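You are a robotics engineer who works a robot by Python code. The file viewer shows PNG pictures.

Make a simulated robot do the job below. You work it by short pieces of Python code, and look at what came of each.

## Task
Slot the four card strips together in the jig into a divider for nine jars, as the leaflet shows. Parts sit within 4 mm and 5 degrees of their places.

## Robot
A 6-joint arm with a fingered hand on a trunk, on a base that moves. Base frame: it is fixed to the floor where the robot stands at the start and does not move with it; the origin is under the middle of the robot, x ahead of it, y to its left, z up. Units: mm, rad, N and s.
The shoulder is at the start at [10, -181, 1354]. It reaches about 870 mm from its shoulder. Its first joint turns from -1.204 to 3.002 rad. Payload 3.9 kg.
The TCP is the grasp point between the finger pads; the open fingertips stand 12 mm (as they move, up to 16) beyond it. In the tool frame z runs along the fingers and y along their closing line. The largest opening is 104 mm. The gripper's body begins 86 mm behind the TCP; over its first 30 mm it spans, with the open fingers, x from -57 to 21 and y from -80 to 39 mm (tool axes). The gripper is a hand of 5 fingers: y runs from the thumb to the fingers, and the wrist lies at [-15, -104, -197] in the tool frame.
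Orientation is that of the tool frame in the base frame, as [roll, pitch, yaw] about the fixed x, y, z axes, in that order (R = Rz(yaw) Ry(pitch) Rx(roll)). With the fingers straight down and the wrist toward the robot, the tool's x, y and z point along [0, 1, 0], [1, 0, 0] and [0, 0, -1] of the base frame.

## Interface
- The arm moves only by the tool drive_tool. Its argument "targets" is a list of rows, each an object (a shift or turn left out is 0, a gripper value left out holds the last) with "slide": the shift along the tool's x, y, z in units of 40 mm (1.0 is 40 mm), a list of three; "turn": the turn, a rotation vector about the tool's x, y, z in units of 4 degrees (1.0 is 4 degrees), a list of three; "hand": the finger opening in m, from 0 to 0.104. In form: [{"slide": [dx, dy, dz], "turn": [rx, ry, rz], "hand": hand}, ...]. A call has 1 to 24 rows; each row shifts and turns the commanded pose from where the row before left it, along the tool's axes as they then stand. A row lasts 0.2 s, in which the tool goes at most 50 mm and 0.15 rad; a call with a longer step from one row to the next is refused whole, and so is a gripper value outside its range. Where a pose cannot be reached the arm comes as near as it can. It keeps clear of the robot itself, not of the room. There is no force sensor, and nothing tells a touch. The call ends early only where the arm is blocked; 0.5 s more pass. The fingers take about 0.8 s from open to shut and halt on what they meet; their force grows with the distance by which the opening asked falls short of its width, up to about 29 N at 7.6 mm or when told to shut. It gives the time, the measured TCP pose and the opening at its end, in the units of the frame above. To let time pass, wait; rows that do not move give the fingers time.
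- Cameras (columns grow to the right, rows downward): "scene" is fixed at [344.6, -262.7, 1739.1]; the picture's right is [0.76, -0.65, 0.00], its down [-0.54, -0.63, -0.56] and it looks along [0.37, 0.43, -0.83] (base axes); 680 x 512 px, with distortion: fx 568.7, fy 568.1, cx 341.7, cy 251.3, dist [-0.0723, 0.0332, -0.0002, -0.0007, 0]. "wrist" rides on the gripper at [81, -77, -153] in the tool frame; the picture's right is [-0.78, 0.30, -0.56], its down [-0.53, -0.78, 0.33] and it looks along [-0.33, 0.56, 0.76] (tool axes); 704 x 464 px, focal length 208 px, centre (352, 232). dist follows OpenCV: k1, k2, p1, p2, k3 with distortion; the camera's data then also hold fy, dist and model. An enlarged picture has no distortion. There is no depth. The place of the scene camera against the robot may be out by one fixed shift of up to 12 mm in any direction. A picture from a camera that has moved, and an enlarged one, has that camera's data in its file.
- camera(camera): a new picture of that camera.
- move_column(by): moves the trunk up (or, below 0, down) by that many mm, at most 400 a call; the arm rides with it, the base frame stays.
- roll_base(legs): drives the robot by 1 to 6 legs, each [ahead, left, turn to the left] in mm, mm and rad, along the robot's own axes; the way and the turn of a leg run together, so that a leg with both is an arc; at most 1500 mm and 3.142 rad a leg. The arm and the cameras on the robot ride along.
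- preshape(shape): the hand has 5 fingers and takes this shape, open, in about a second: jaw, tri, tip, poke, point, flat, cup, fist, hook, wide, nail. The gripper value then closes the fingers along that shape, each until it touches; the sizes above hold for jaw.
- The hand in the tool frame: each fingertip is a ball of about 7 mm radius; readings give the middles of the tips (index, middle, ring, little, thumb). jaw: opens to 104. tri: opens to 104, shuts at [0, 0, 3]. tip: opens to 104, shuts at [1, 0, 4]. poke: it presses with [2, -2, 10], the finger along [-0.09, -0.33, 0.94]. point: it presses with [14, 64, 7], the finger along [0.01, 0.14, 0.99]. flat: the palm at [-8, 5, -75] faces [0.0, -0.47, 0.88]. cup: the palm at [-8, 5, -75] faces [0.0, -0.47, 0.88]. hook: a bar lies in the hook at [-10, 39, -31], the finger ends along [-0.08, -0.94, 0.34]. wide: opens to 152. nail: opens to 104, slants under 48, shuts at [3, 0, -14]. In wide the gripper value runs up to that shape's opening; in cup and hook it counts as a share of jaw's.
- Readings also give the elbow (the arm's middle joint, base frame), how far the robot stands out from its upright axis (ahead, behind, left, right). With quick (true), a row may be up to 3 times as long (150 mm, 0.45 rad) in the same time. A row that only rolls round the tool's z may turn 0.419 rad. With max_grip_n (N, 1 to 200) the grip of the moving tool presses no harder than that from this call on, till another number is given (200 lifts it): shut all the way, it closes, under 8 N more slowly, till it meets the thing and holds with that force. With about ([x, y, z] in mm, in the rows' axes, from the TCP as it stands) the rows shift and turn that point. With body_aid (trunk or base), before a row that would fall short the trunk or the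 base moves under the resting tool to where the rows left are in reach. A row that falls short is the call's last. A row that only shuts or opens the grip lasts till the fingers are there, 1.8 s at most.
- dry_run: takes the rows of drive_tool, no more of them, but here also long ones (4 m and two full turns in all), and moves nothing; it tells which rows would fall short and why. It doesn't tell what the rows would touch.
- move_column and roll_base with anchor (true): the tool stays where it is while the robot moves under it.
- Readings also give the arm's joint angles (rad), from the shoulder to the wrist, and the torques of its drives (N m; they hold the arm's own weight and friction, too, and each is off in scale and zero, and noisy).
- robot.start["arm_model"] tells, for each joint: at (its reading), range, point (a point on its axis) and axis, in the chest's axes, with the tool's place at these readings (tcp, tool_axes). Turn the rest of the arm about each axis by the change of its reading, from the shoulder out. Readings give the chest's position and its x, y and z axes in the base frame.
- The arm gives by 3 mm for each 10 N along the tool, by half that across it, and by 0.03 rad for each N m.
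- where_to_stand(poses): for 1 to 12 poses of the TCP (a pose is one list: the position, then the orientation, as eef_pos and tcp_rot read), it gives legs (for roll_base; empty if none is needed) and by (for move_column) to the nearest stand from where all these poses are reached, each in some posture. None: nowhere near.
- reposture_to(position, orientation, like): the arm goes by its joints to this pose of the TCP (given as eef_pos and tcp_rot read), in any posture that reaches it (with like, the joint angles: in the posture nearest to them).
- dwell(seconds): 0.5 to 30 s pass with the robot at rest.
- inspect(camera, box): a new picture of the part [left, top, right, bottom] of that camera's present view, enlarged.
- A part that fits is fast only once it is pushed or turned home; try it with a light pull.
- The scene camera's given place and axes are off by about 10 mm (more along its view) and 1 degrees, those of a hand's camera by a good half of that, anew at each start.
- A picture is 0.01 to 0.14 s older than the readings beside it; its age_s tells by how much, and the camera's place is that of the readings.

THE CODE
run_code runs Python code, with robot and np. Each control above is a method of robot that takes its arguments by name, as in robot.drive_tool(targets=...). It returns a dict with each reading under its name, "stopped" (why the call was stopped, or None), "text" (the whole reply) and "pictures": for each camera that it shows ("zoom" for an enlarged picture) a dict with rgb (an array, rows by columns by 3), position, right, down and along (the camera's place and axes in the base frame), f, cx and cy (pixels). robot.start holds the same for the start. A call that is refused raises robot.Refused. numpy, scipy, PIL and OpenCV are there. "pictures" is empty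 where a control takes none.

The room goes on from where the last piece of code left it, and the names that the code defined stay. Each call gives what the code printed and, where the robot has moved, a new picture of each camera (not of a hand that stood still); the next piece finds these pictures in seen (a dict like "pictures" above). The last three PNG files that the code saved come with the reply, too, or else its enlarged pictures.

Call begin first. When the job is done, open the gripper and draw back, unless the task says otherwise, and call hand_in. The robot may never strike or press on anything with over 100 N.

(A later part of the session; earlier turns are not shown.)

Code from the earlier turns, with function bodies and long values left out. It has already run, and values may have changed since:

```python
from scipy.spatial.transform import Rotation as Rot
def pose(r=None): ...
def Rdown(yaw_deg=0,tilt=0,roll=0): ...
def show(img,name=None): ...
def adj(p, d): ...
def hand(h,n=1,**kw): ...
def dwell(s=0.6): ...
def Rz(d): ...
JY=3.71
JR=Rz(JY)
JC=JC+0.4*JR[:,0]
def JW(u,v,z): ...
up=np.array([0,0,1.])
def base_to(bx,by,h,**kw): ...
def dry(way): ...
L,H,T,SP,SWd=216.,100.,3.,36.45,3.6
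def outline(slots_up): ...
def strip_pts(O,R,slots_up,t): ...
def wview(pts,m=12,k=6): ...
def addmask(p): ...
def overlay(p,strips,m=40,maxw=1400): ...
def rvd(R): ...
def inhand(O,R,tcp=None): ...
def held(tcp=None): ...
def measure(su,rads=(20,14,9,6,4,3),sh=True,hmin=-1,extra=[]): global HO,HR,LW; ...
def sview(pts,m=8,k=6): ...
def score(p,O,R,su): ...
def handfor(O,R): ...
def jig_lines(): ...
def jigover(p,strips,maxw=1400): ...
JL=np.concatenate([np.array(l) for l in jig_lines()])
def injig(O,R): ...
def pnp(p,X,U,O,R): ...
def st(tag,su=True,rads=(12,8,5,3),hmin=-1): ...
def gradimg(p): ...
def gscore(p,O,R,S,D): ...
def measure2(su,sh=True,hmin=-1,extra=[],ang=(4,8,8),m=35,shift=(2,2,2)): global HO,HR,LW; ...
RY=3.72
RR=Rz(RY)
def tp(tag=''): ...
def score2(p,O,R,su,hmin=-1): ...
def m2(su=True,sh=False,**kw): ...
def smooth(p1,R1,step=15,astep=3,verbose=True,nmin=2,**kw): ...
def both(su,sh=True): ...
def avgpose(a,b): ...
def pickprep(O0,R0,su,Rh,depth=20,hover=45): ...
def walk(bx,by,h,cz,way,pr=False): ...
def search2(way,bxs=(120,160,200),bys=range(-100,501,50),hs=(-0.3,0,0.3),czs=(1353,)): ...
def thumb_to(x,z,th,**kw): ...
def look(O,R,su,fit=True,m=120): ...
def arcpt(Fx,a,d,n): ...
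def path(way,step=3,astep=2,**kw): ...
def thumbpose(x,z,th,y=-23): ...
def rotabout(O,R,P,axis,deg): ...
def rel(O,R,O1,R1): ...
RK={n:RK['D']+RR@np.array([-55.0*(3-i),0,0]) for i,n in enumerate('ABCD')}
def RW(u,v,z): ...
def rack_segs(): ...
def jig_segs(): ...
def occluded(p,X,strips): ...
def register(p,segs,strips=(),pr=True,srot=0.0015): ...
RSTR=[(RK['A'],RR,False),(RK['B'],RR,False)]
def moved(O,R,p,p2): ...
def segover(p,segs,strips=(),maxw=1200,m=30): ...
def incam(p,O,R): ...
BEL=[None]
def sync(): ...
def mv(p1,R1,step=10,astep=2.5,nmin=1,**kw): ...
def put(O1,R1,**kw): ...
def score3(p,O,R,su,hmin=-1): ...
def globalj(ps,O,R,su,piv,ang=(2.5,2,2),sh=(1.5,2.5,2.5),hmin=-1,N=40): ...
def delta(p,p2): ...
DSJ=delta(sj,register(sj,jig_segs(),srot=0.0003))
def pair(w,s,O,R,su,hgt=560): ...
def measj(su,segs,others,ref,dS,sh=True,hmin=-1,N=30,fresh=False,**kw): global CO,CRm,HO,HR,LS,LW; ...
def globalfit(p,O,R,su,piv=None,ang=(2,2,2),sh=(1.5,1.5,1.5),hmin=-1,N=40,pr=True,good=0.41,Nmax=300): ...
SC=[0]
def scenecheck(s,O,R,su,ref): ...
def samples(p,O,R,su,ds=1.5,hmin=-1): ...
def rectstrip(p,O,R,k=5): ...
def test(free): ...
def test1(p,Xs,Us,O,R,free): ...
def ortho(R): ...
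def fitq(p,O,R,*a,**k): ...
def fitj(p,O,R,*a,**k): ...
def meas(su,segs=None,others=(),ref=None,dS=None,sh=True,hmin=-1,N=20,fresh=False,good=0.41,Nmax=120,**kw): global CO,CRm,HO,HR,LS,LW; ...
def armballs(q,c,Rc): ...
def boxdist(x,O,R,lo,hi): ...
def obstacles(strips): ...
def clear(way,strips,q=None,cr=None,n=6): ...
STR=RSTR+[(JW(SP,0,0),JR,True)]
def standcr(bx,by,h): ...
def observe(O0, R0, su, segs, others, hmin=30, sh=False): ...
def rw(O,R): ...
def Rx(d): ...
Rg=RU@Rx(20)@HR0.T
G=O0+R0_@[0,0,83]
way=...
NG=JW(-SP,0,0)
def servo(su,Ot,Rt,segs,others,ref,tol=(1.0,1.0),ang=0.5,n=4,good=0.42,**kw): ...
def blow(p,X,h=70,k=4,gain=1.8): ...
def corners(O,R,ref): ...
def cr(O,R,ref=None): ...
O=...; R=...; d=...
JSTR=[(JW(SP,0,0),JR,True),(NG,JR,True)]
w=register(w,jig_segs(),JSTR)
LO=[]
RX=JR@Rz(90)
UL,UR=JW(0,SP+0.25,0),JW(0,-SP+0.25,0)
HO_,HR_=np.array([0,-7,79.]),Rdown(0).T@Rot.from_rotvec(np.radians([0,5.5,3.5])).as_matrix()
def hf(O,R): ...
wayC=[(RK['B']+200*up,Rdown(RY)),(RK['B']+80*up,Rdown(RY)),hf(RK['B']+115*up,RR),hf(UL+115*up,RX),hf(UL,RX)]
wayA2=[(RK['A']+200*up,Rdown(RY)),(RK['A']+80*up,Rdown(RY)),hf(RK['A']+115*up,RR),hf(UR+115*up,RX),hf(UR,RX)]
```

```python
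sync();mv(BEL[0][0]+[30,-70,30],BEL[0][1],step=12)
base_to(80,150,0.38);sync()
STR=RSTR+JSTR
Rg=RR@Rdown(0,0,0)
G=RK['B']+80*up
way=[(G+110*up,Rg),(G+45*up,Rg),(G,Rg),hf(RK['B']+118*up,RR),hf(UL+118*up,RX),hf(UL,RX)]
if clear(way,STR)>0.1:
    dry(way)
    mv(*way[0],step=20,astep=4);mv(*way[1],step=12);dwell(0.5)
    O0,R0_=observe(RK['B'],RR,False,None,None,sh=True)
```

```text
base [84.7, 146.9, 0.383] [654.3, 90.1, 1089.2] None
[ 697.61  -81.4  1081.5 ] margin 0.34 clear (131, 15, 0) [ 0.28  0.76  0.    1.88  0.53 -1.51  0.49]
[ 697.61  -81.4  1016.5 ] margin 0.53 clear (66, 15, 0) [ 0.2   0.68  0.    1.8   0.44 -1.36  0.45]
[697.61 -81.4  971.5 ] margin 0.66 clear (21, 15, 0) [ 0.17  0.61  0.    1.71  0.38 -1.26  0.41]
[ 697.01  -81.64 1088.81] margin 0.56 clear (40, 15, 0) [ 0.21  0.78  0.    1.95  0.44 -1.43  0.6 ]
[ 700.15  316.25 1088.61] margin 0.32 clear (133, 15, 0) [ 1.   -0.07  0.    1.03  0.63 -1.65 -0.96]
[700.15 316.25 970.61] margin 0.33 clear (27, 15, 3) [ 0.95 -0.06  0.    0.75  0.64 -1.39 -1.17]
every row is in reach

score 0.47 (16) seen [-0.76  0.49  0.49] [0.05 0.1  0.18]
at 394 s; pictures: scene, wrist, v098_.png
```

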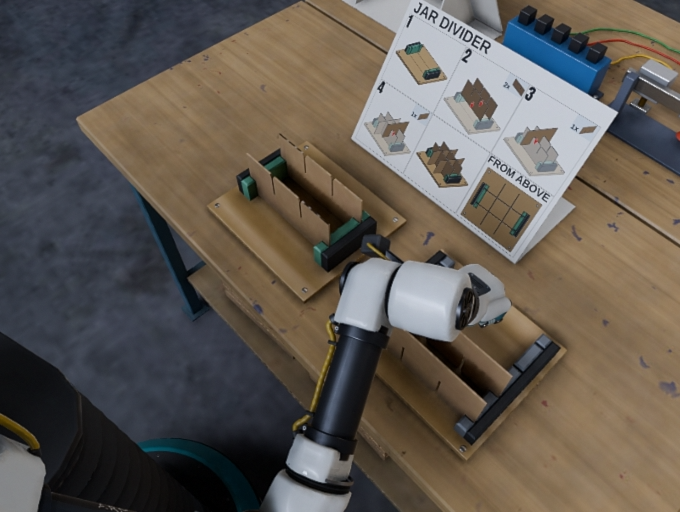

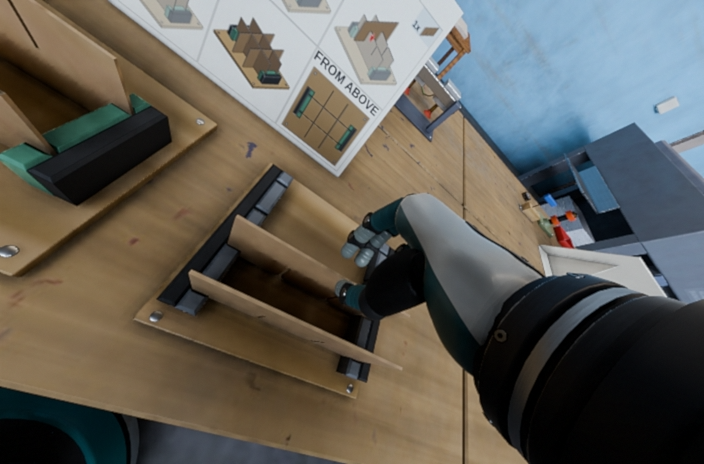

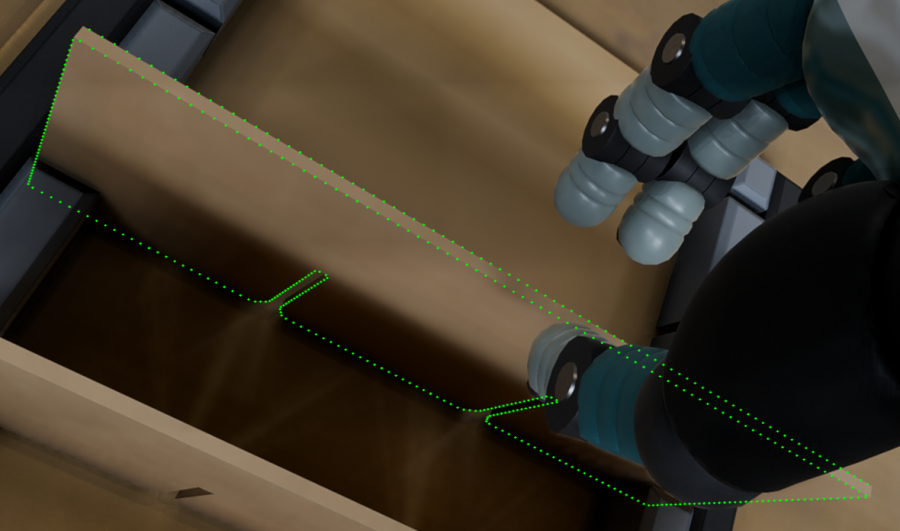

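```python
mv(O0+R0_@[0,0,80],Rg,step=8);hand(0.0,max_grip_n=200);dwell(0.5);tp('closed');HO,HR=inhand(O0,R0_,BEL[0])
mv(BEL[0][0]+38*up,BEL[0][1],step=6);dwell(0.5);tp();O,R=meas(False,ref=(RK['B'],RR),fresh=True,good=0.42,sh=False,ang=(1.5,3,3))
if SC[0]>0.38:
    put(RK['B']+120*up,RR,step=8);dwell(0.5);tp();O,R=meas(False,ref=(RK['B'],RR),good=0.42)
else:show(overlay(LW,[(O,R,False)],maxw=900))
```

```text
closed t 397.8 gap 0.1 [8.9 5.2 3.9] [-10.2   5.9   3.1] [-0.2 -6.   1.1] yaw 2.1
 t 399.9 gap 0.2 [8.2 6.2 4.4] [-10.2   5.9   3.1] [-0.2 -6.   1.1] yaw -0.9
score 0.51 (23) in hand [-1.83 -2.78 78.84] [-1.36  2.54 -0.46]   -> rel [-2.95 -2.5  39.16] [-1.42  2.63 -0.44]
 t 402.9 gap 0.1 [8.1 6.1 3.9] [-10.2   5.9   3.1] [-0.2 -6.   1.1] yaw -0.6
score 0.48 (20) in hand [-2.24 -2.54 79.8 ] [-0.3   3.01  0.69]   -> rel [ -0.21   2.49 119.54] [0.95 0.67 0.71]
at 403 s; pictures: scene, wrist, v099_.png
```

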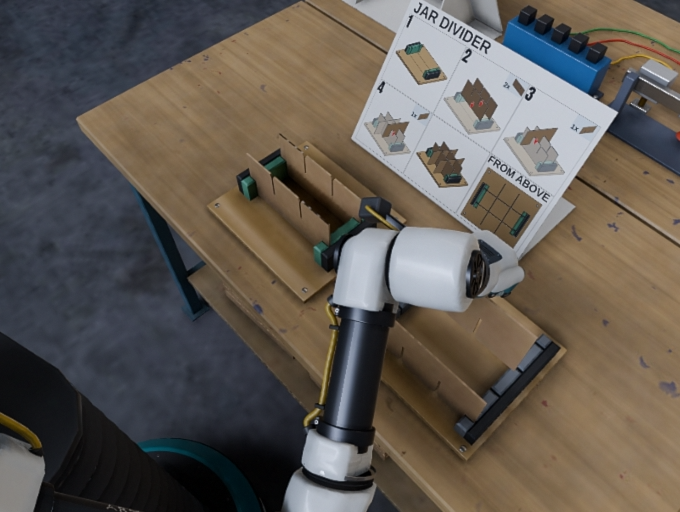

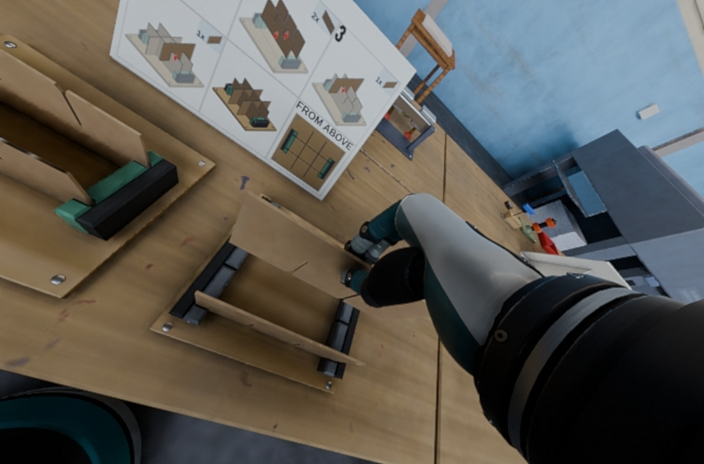

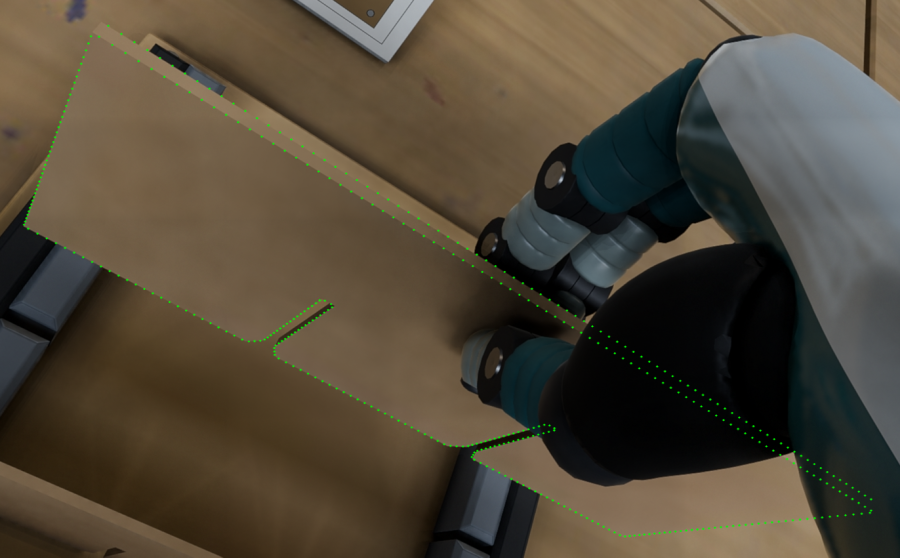

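```python
def lower_segs():
    S=[]
    for v0,u in ((-0.1,SP),(0.6,-SP)):
        o=outline(True)
        for t in (-1.5,1.5):
            P=[JW(u+t,a+v0,b) for a,b in o]
            for i in range(1,len(o)):
                a,b=P[i].copy(),P[(i+1)%len(o)].copy()
                a[2]=max(a[2],JC[2]+47);b[2]=max(b[2],JC[2]+47)
                if np.linalg.norm(a-b)>5:S.append((a,b))
    return S
JS2=jig_segs()+lower_segs()
pa,Ra=handfor(UL+120*up,RX)
if clear([(pa,Ra),handfor(UL,RX)],STR)>0.1:
    mv(pa,Ra,step=11,astep=2.5);tp();put(UL+110*up,RX,step=5);dwell(0.5);tp()
    O,R=meas(False,JS2,JSTR,(UL,RX),None,good=0.42,sh=False)
    show(segover(LW,JS2,[(O,R,False)],1400))
```

```text
[ 698.2   315.11 1091.13] margin 0.28 clear (138, 15, 0) [ 1.04 -0.08  0.    0.97  0.6  -1.68 -1.  ]
[698.2  315.11 971.13] margin 0.32 clear (29, 15, 3) [ 1.   -0.07  0.    0.65  0.61 -1.4  -1.21]
 t 411.6 gap 0.1 [8.1 5.7 4.5] [-10.2   5.9   3.1] [-0.9 -5.8  2.3] yaw 0.6
 t 412.8 gap 0.1 [8.1 5.7 4.5] [-10.2   5.9   3.1] [-0.9 -5.8  2.3] yaw 0.6
score 0.47 (20) in hand [-1.9  -4.97 79.64] [-0.54  3.74  2.75] [reg 648/852 shift [ 2.58  2.16 -0.04] rot [-0.33  0.25 -0.15] ]
  -> rel [ -3.43   1.14 108.56] [0.12 0.97 1.9 ]
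at 413 s; pictures: scene, wrist, v100_.png
```

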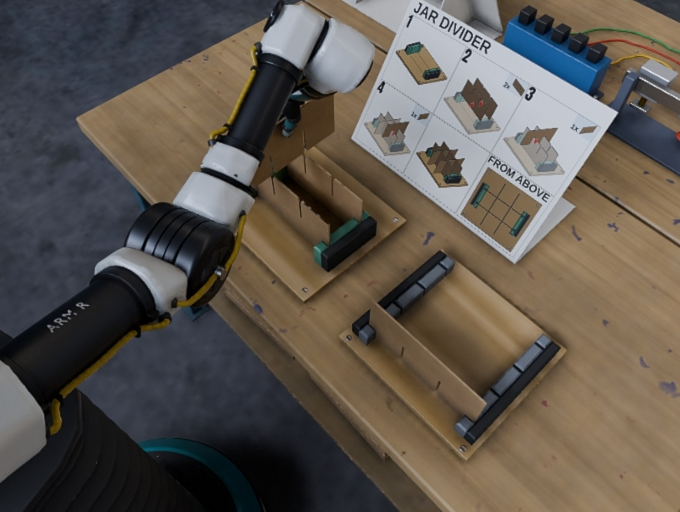

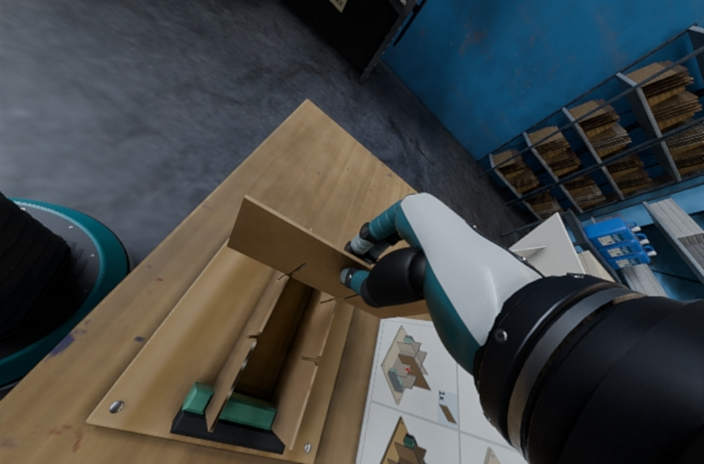

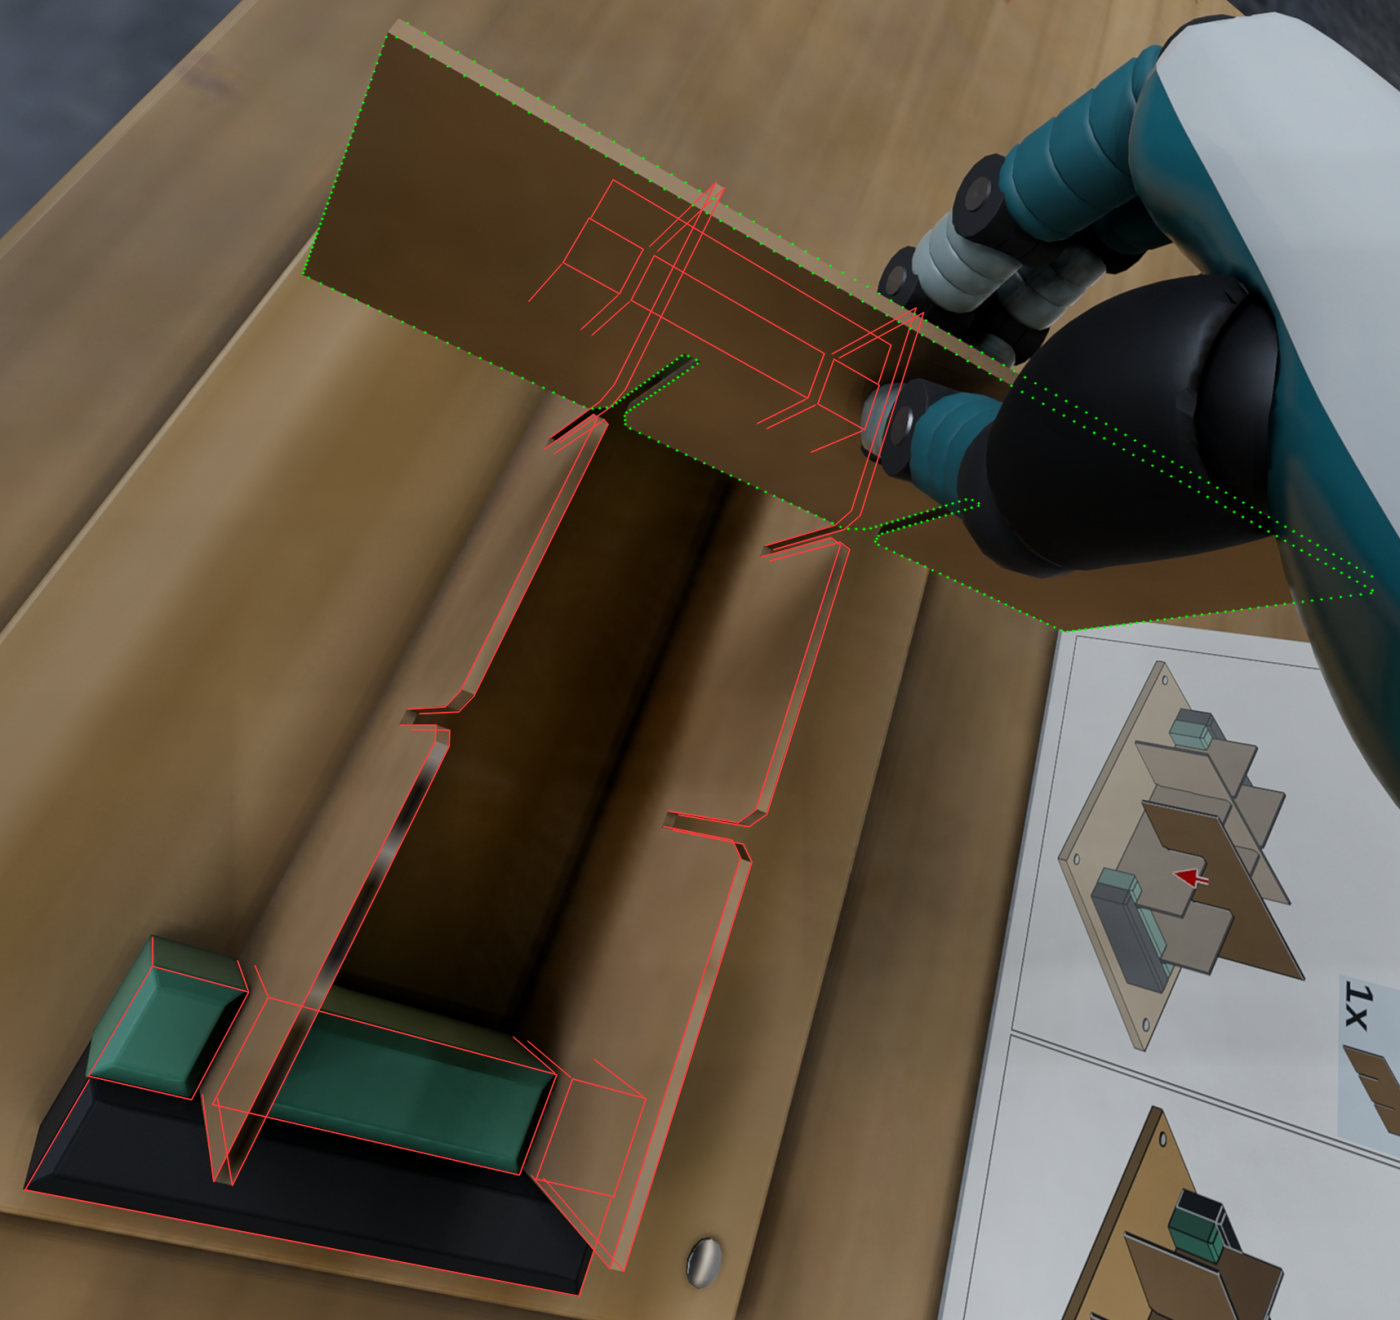

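```python
O,R,ok=servo(False,UL+107*up,RX,JS2,JSTR,(UL,RX),tol=(1.0,0.9),ang=0.6);print(ok)
LS=adj(sview(np.r_[strip_pts(O,R,False,0),JL],12),DSJ);scenecheck(LS,O,R,False,None)
show(segover(LS,lower_segs(),[(O,R,False)],1000))
```

```text
score 0.45 (20) in hand [-2.06 -6.32 78.41] [-0.48  3.82  2.79] [reg 668/870 shift [ 0.36  3.26 -0.54] rot [-0.38  0.18 -0.19] ]
  -> rel [  0.02  -0.08 107.36] [0.02 0.25 0.28]
True
   scene 0.51 cross-ray diff [ 0.28 -0.57 -0.34] rot diff [-0.18 -0.64  0.23]
at 414 s; pictures: scene, wrist, v101_.png
```

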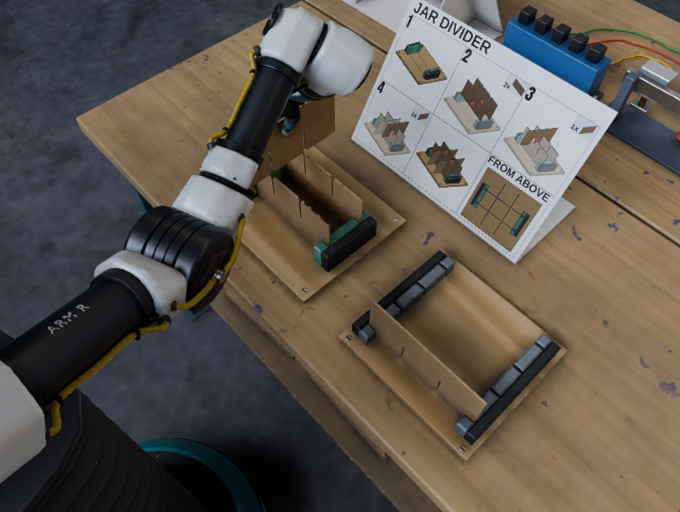

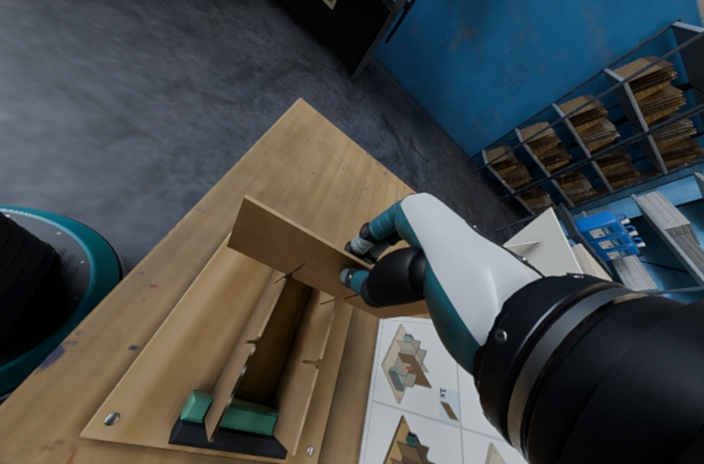

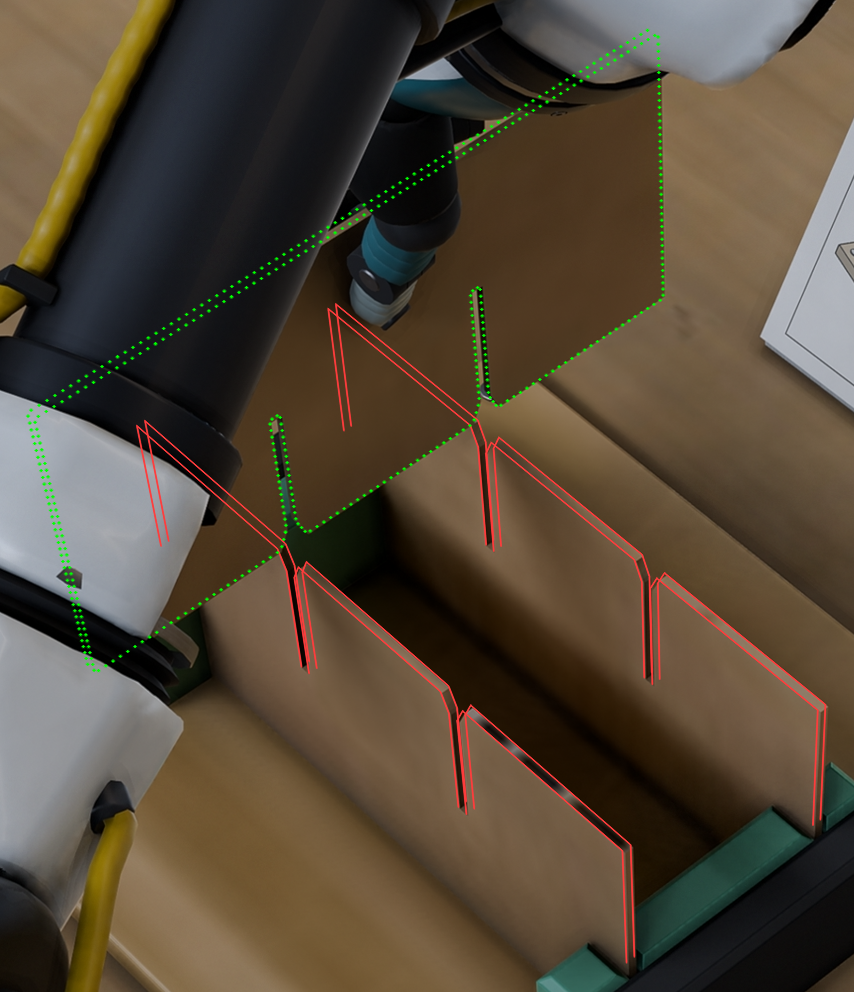

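```python
def stage(ref,z,good=0.36,corr=True,sh=False,step=3.5):
    if corr:put(ref[0]+z*up,ref[1],step=step,astep=0.5)
    dwell(0.5);O,R=meas(False,JS2,JSTR,ref,None,good=good,sh=sh,Nmax=50,ang=(1,1,1));d,a=rel(O,R,*ref);tp('   ');return O,R,d,a
ref=(UL,RX)
for z in (85,60):
    O,R,d,a=stage(ref,z)
    if abs(d[2]-z)>3 or abs(a[0])>1.5 or SC[0]<0.3:break
LS=adj(sview(np.r_[strip_pts(O,R,False,0),JL],12),DSJ);show(pair(LW,LS,O,R,False,520))
```

```text
score 0.44 (20) in hand [ 2.54 -6.15 80.21] [0.87 4.06 5.38] [reg 403/607 shift [-0.29 -0.29 -2.07] rot [-0.06 -0.45  0.01] ]
  -> rel [-1.73  3.07 85.21] [ 0.39 -0.25  3.17]
    t 416.6 gap 0.1 [8.3 5.1 2.7] [-8.9  6.   2.9] [ 0.6 -6.9  1.9] yaw 3.0
score 0.42 (20) in hand [-0.14 -7.34 80.31] [0.98 4.29 5.41] [reg 523/701 shift [ 0.43 -1.6   0.62] rot [0.48 0.21 0.08] ]
  -> rel [ 0.55 -0.61 60.09] [ 0.72 -0.49 -0.06]
    t 419.1 gap 0.1 [8.3 5.1 2.7] [-8.9  6.   2.9] [ 0.6 -6.9  1.9] yaw 3.0
at 419 s; pictures: scene, wrist, v102_.png
```

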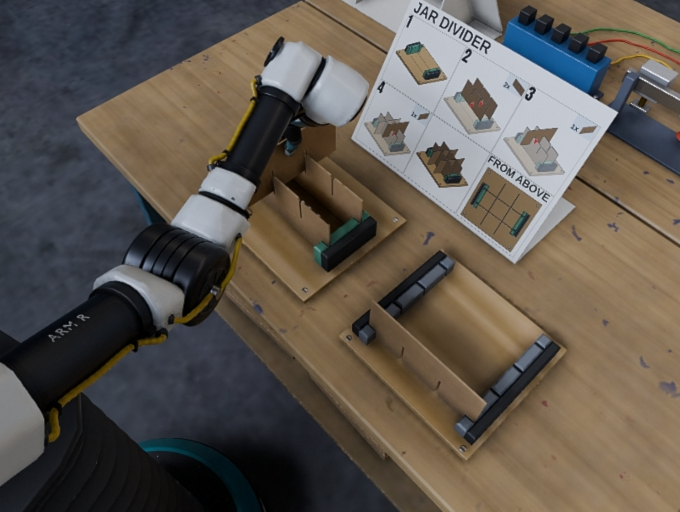

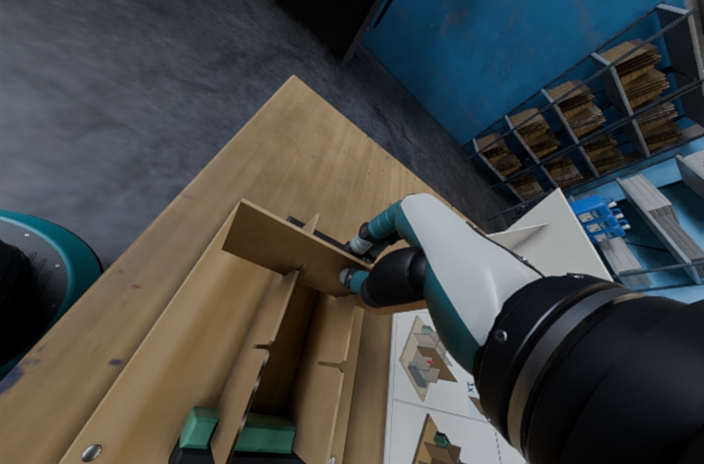

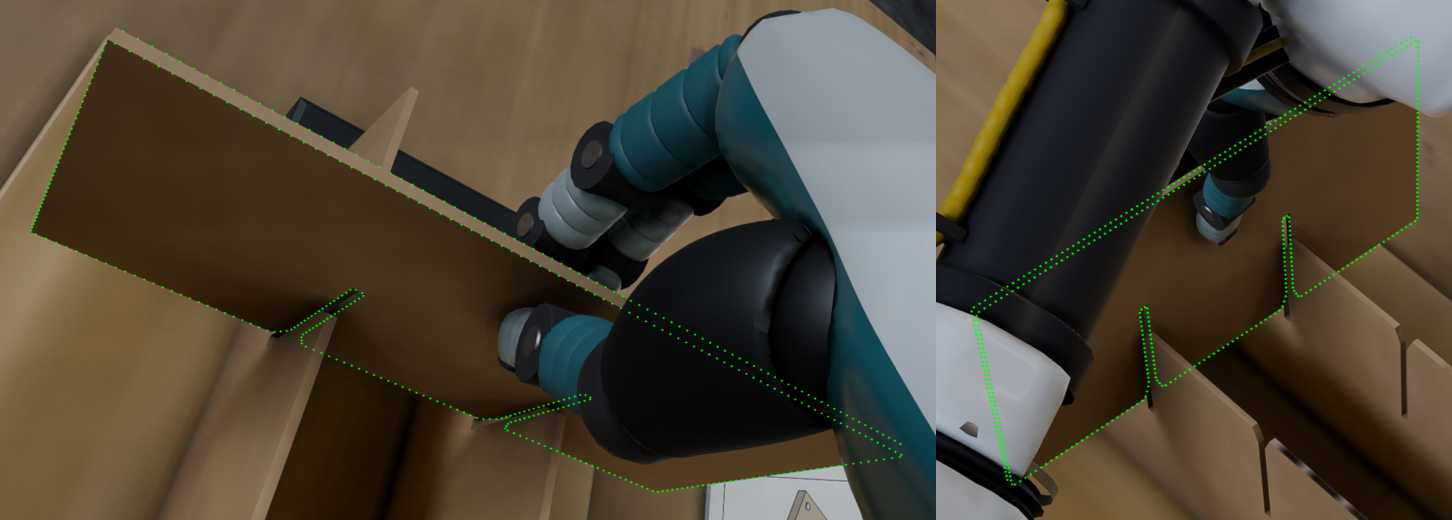

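```python
print(ref)
O,R,d,a=stage(ref,42)
print(d,a,SC)
```

```text
(array([699.91, 316.85, 891.3 ]), array([[-0.06, -1.  ,  0.  ],
       [ 1.  , -0.06,  0.  ],
       [ 0.  ,  0.  ,  1.  ]]))
score 0.39 (20) in hand [ 1.2  -6.47 80.74] [0.94 4.23 5.44] [reg 534/723 shift [ 1.06 -1.14 -0.14] rot [0.34 0.1  0.1 ] ]
  -> rel [ 0.5  -0.09 41.62] [-0.07  0.12 -0.02]
    t 421.2 gap 0.1 [8.3 5.1 2.7] [-8.9  6.   2.9] [ 0.6 -6.9  1.9] yaw 3.0
[ 0.5  -0.09 41.62] [-0.07  0.12 -0.02] [np.float64(0.39440462625496875)]
at 421 s; pictures: scene, wrist, 1972_zoom.png, 1973_zoom.png, 1974_zoom.png
```

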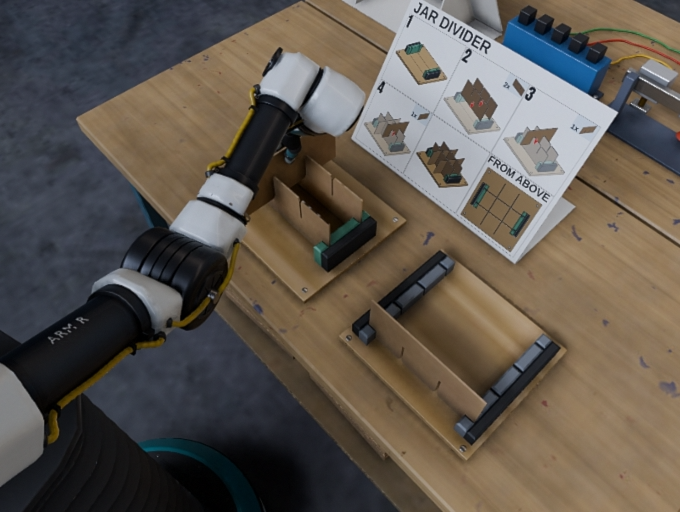

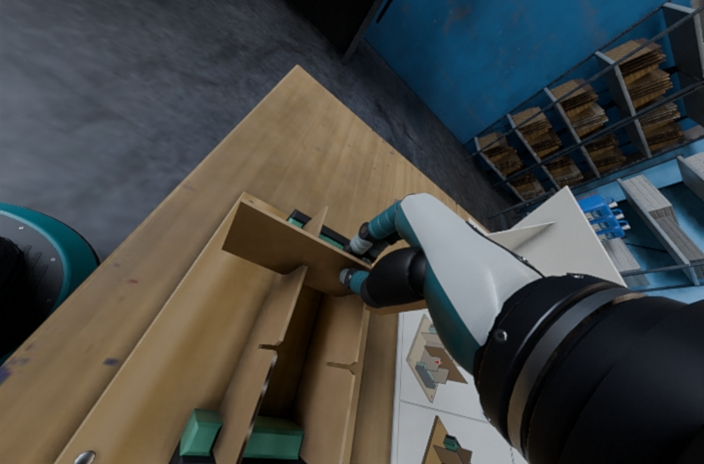

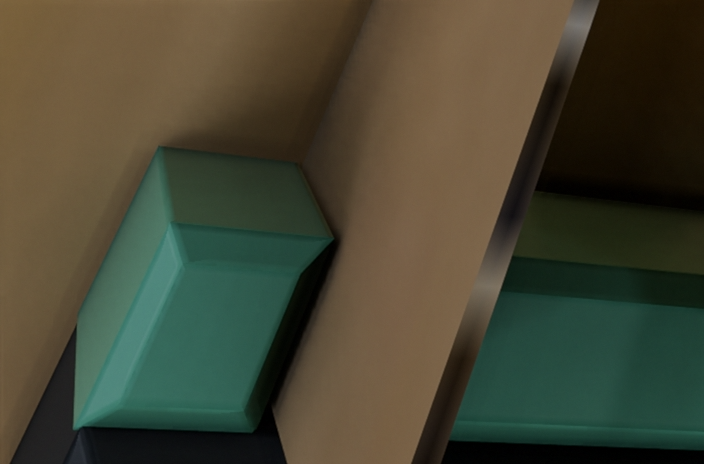

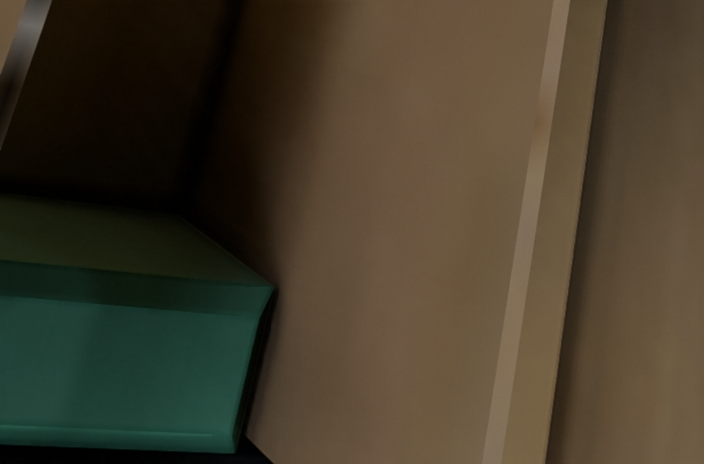

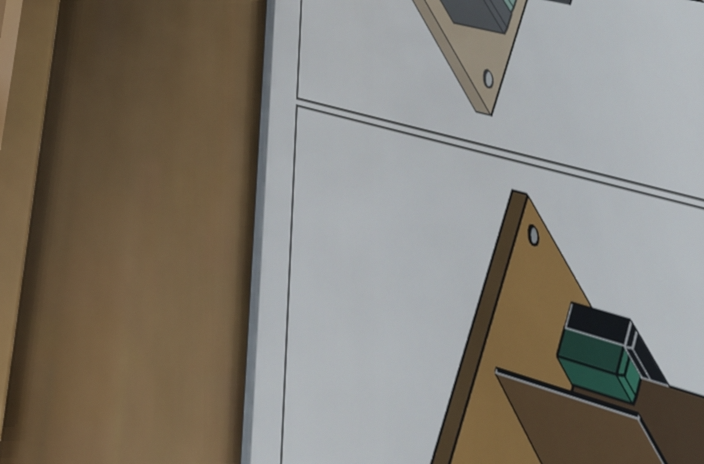

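```python
for z in (26,12):
    O,R,d,a=stage(ref,z)
    if abs(d[2]-z)>3 or abs(a[0])>1.5 or SC[0]<0.3: print('STOP');break
show(overlay(LW,[(O,R,False)],maxw=1000))
```

```text
score 0.39 (20) in hand [ 1.7  -6.49 81.1 ] [0.87 4.01 5.01] [reg 439/546 shift [2.04 1.83 0.36] rot [-0.23  0.31 -0.03] ]
  -> rel [ 0.5  -0.12 24.83] [ 0.11  0.46 -0.57]
    t 423.4 gap 0.1 [8.3 5.1 2.7] [-8.9  6.   2.9] [ 0.6 -7.2  3.3] yaw 3.0
score 0.39 (20) in hand [ 1.34 -6.53 79.7 ] [0.81 4.08 4.94] [reg 279/318 shift [-0.19  1.52  0.22] rot [-0.11  0.35  0.05] ]
  -> rel [-0.58  3.54 12.54] [-0.01 -0.1  -0.16]
    t 424.9 gap 0.1 [8.3 5.1 2.7] [-8.9  6.   2.9] [ 0.6 -7.2  3.3] yaw 3.0
at 425 s; pictures: scene, wrist, v103_.png
```

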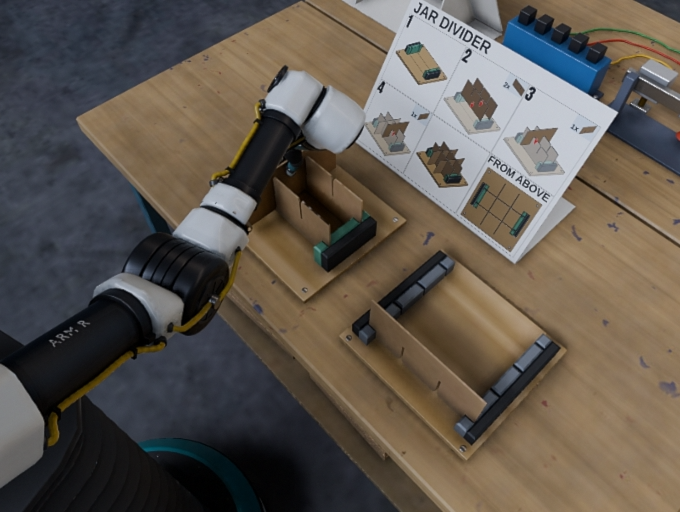

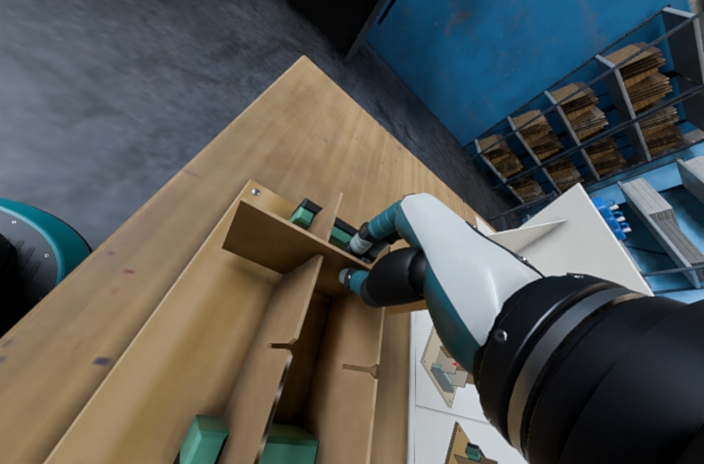

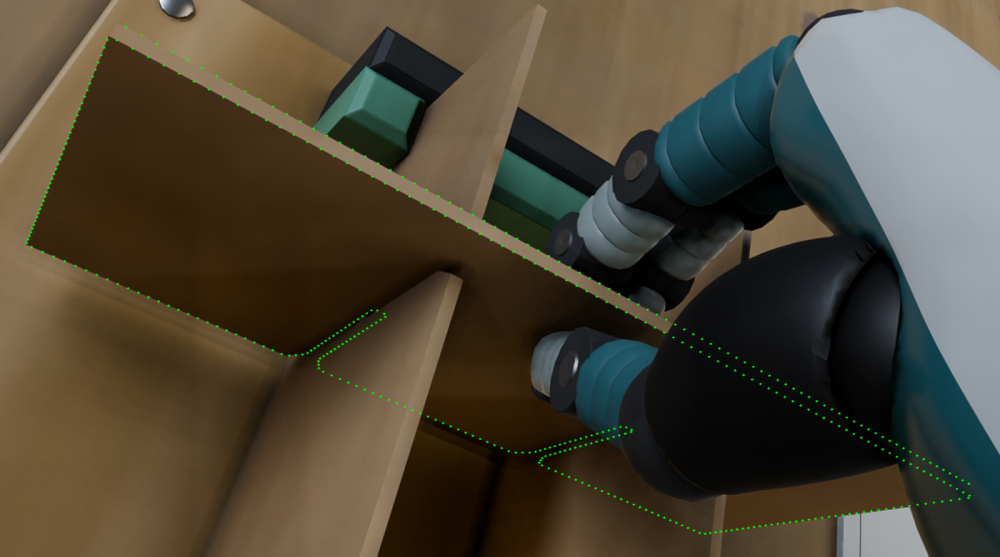

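```python
r=dwell(0.5);print(r['text'])
p,Rh=BEL[0]
mv(p-7*up,Rh,step=2.5)
O,R,d,a=stage(ref,5,corr=False)
show(overlay(LW,[(O,R,False)],maxw=1000))
```

```text
t: 425.4
eef_pos: [698.2, 315.3, 984.4]
tcp_rot: [3.066, 0.017, 3.116]
finger_gap: 0.1
shape: tri
fingertips: [[8.3, 5.1, 2.7], [-8.9, 6.0, 2.9], [-25.0, -3.5, -64.8], [-37.3, -5.2, -71.7], [0.6, -7.2, 3.3]]
joint angles: [0.89, -0.086, 0.0, 0.913, 0.572, -1.447, -1.082]
joint torques: [13.88, -1.1, 0.38, 6.44, 0.13, 0.38, 0.07]
elbow: [406.0, 109.1, 1171.6]
trunk travel left (down, up): [-457.0, 0.0]
robot x, y, heading: [84.7, 146.9, 0.383]
stands out: [699.0, 323.0, 284.0, 292.0]
chest position: [55.9, 134.5, 1353.7]
chest axes: [[0.9279, 0.3729, -0.002], [-0.3729, 0.9279, 0.0016], [0.0024, -0.0008, 1.0]]
score 0.39 (20) in hand [ 3.21 -4.37 85.04] [0.46 5.   5.03] [reg 364/583 shift [3.27 3.24 1.29] rot [-0.69  0.77 -0.3 ] ]
  -> rel [1.38 1.61 0.42] [ 0.15  1.39 -0.43]
    t 426.8 gap 0.1 [8.3 5.1 2.7] [-8.9  6.   2.9] [ 0.6 -7.2  3.3] yaw 3.0
at 427 s; pictures: scene, wrist, v104_.png
```

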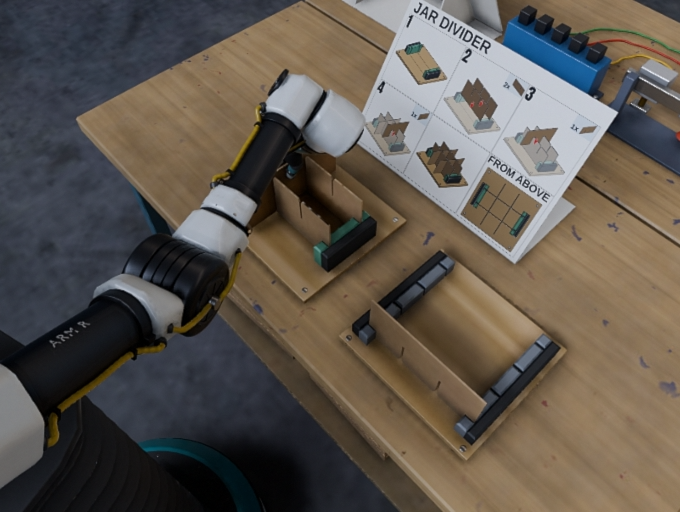

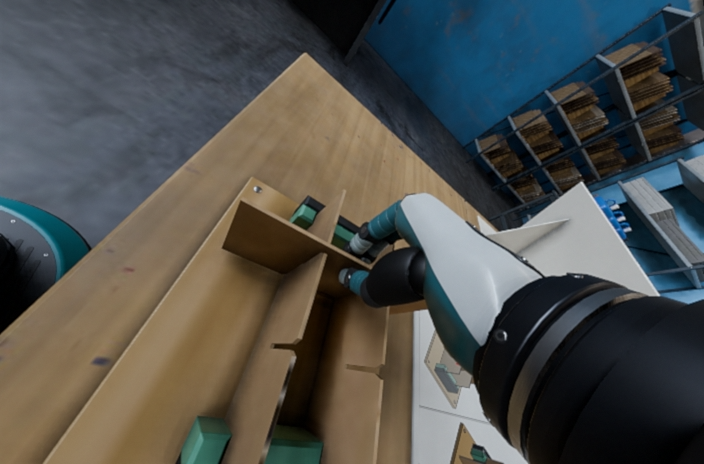

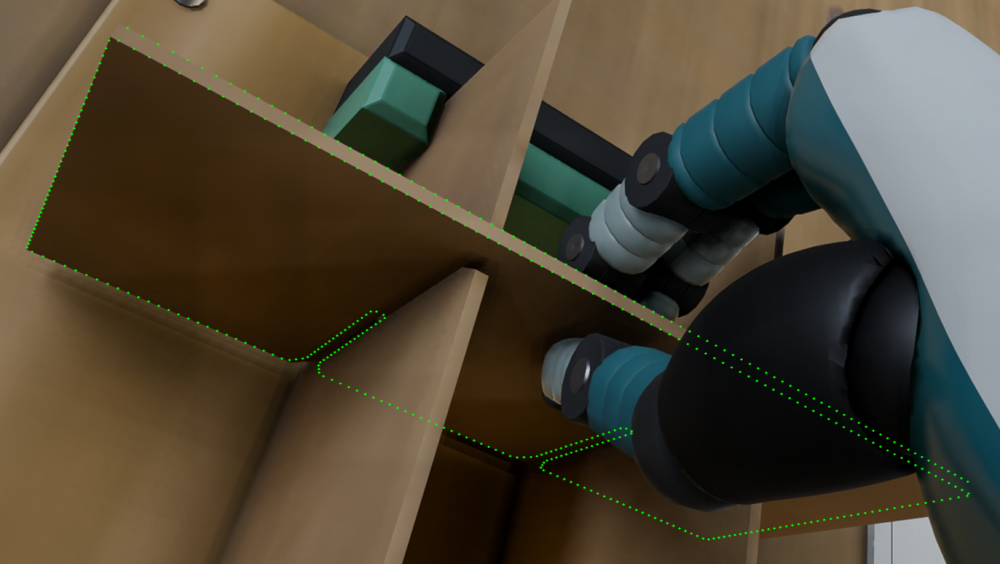

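```python
def crossing(box=(265,205,385,284)):
    z=robot.inspect(camera='wrist',box=list(box))['pictures']['zoom']['rgb'];return z
z0=crossing()
p,Rh=BEL[0]
mv(p-4*up,Rh,step=2);dwell(0.5)
z1=crossing()
print(pose()[0])
show(np.hstack([z0,z1]))
```

```text
[698.7 315.5 974.6]
at 428 s; pictures: scene, wrist, v105_.png
```

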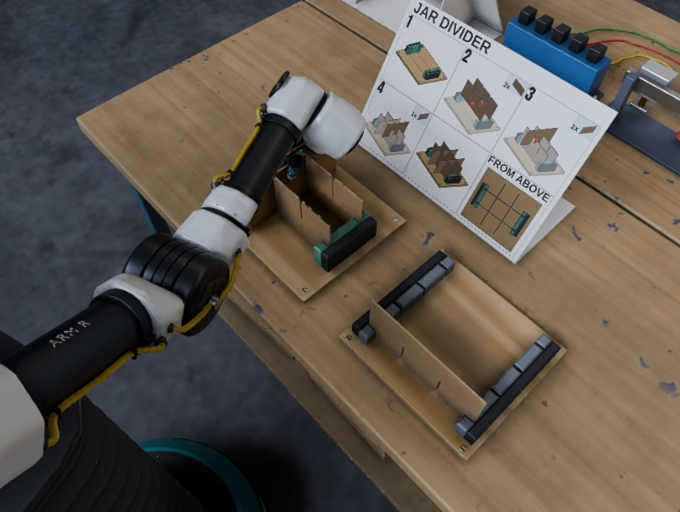

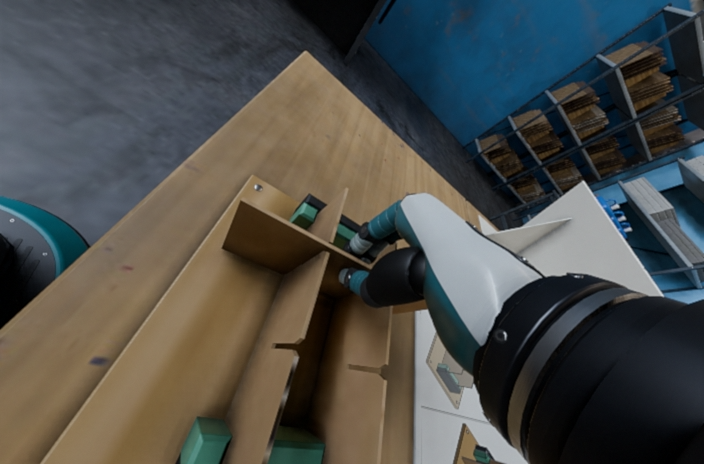

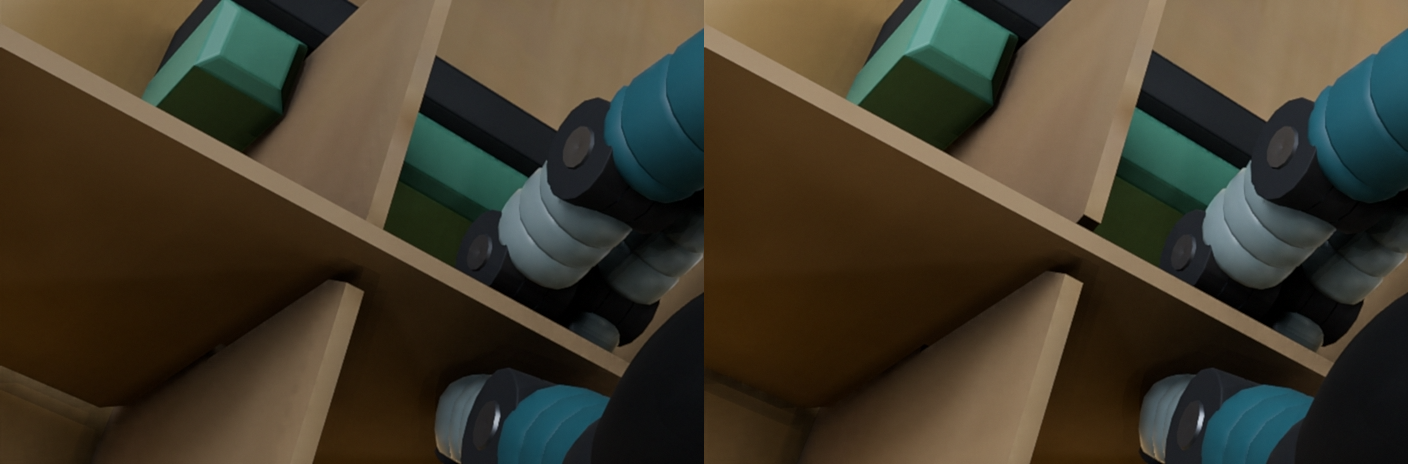

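```python
p,Rh=BEL[0]
mv(p-4*up,Rh,step=2);dwell(0.5)
z2=crossing()
print(pose()[0])
show(np.hstack([z1,z2]))
```

```text
[698.3 315.7 971.5]
at 429 s; pictures: scene, wrist, v106_.png
```

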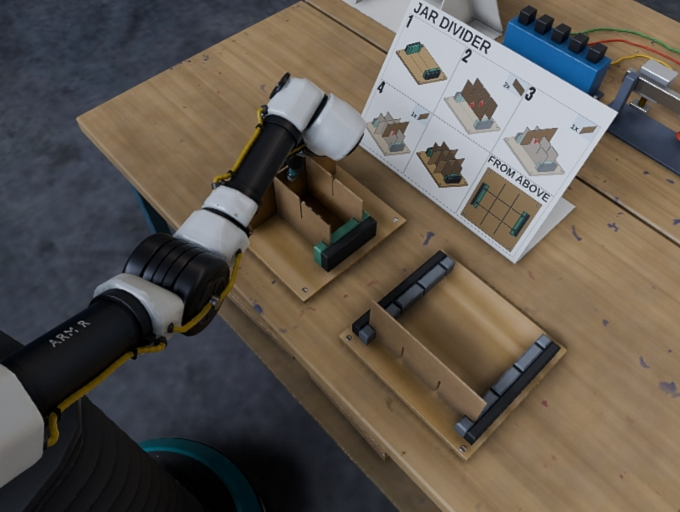

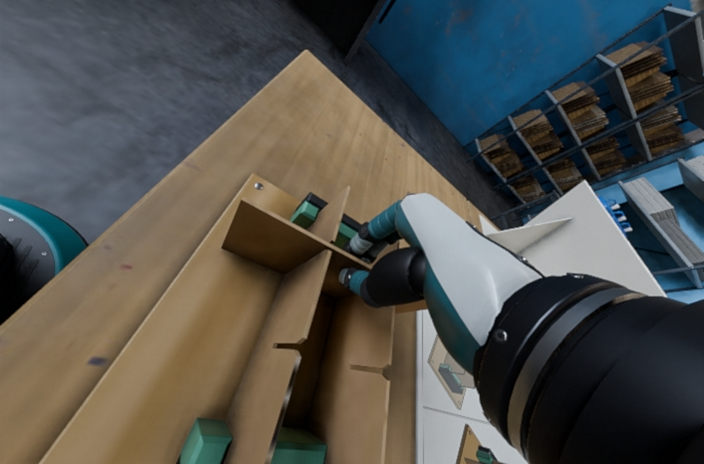

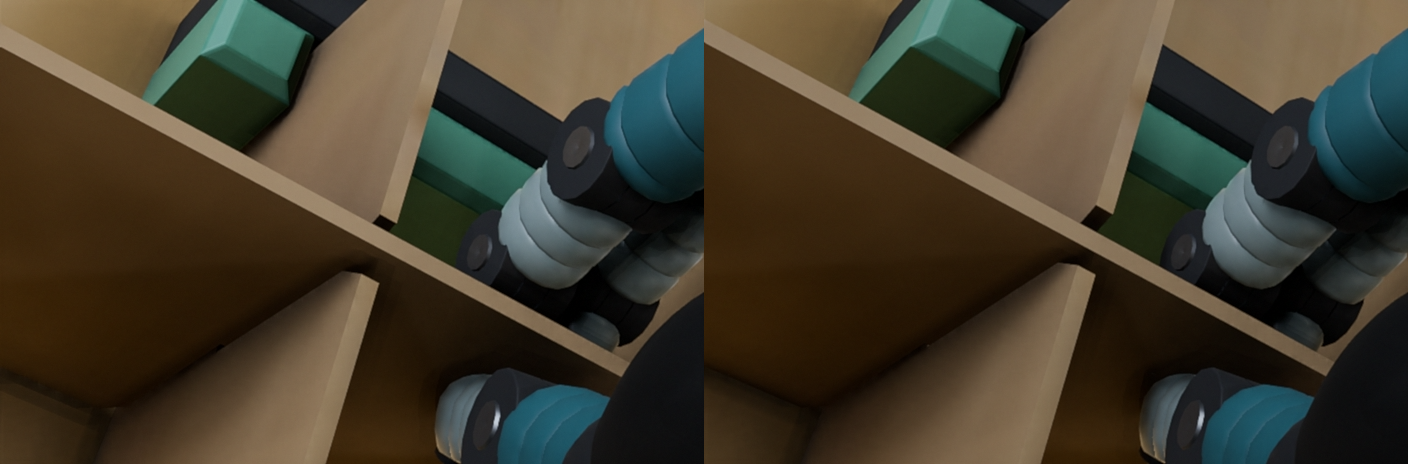

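```python
p,Rh=BEL[0]
mv(p-2*up,Rh,step=2);dwell(0.5)
z3=crossing()
print(pose()[0])
hand(0.02);dwell(0.5)
z4=crossing()
tp('open')
show(np.hstack([z3,z4]))
```

```text
[698.4 315.7 971.2]
open t 432.1 gap 20.4 [ 7.8 17.4  4.1] [-9.2 16.5  4.9] [  0.4 -18.2   2.9] yaw -3.0
at 432 s; pictures: scene, wrist, v107_.png
```

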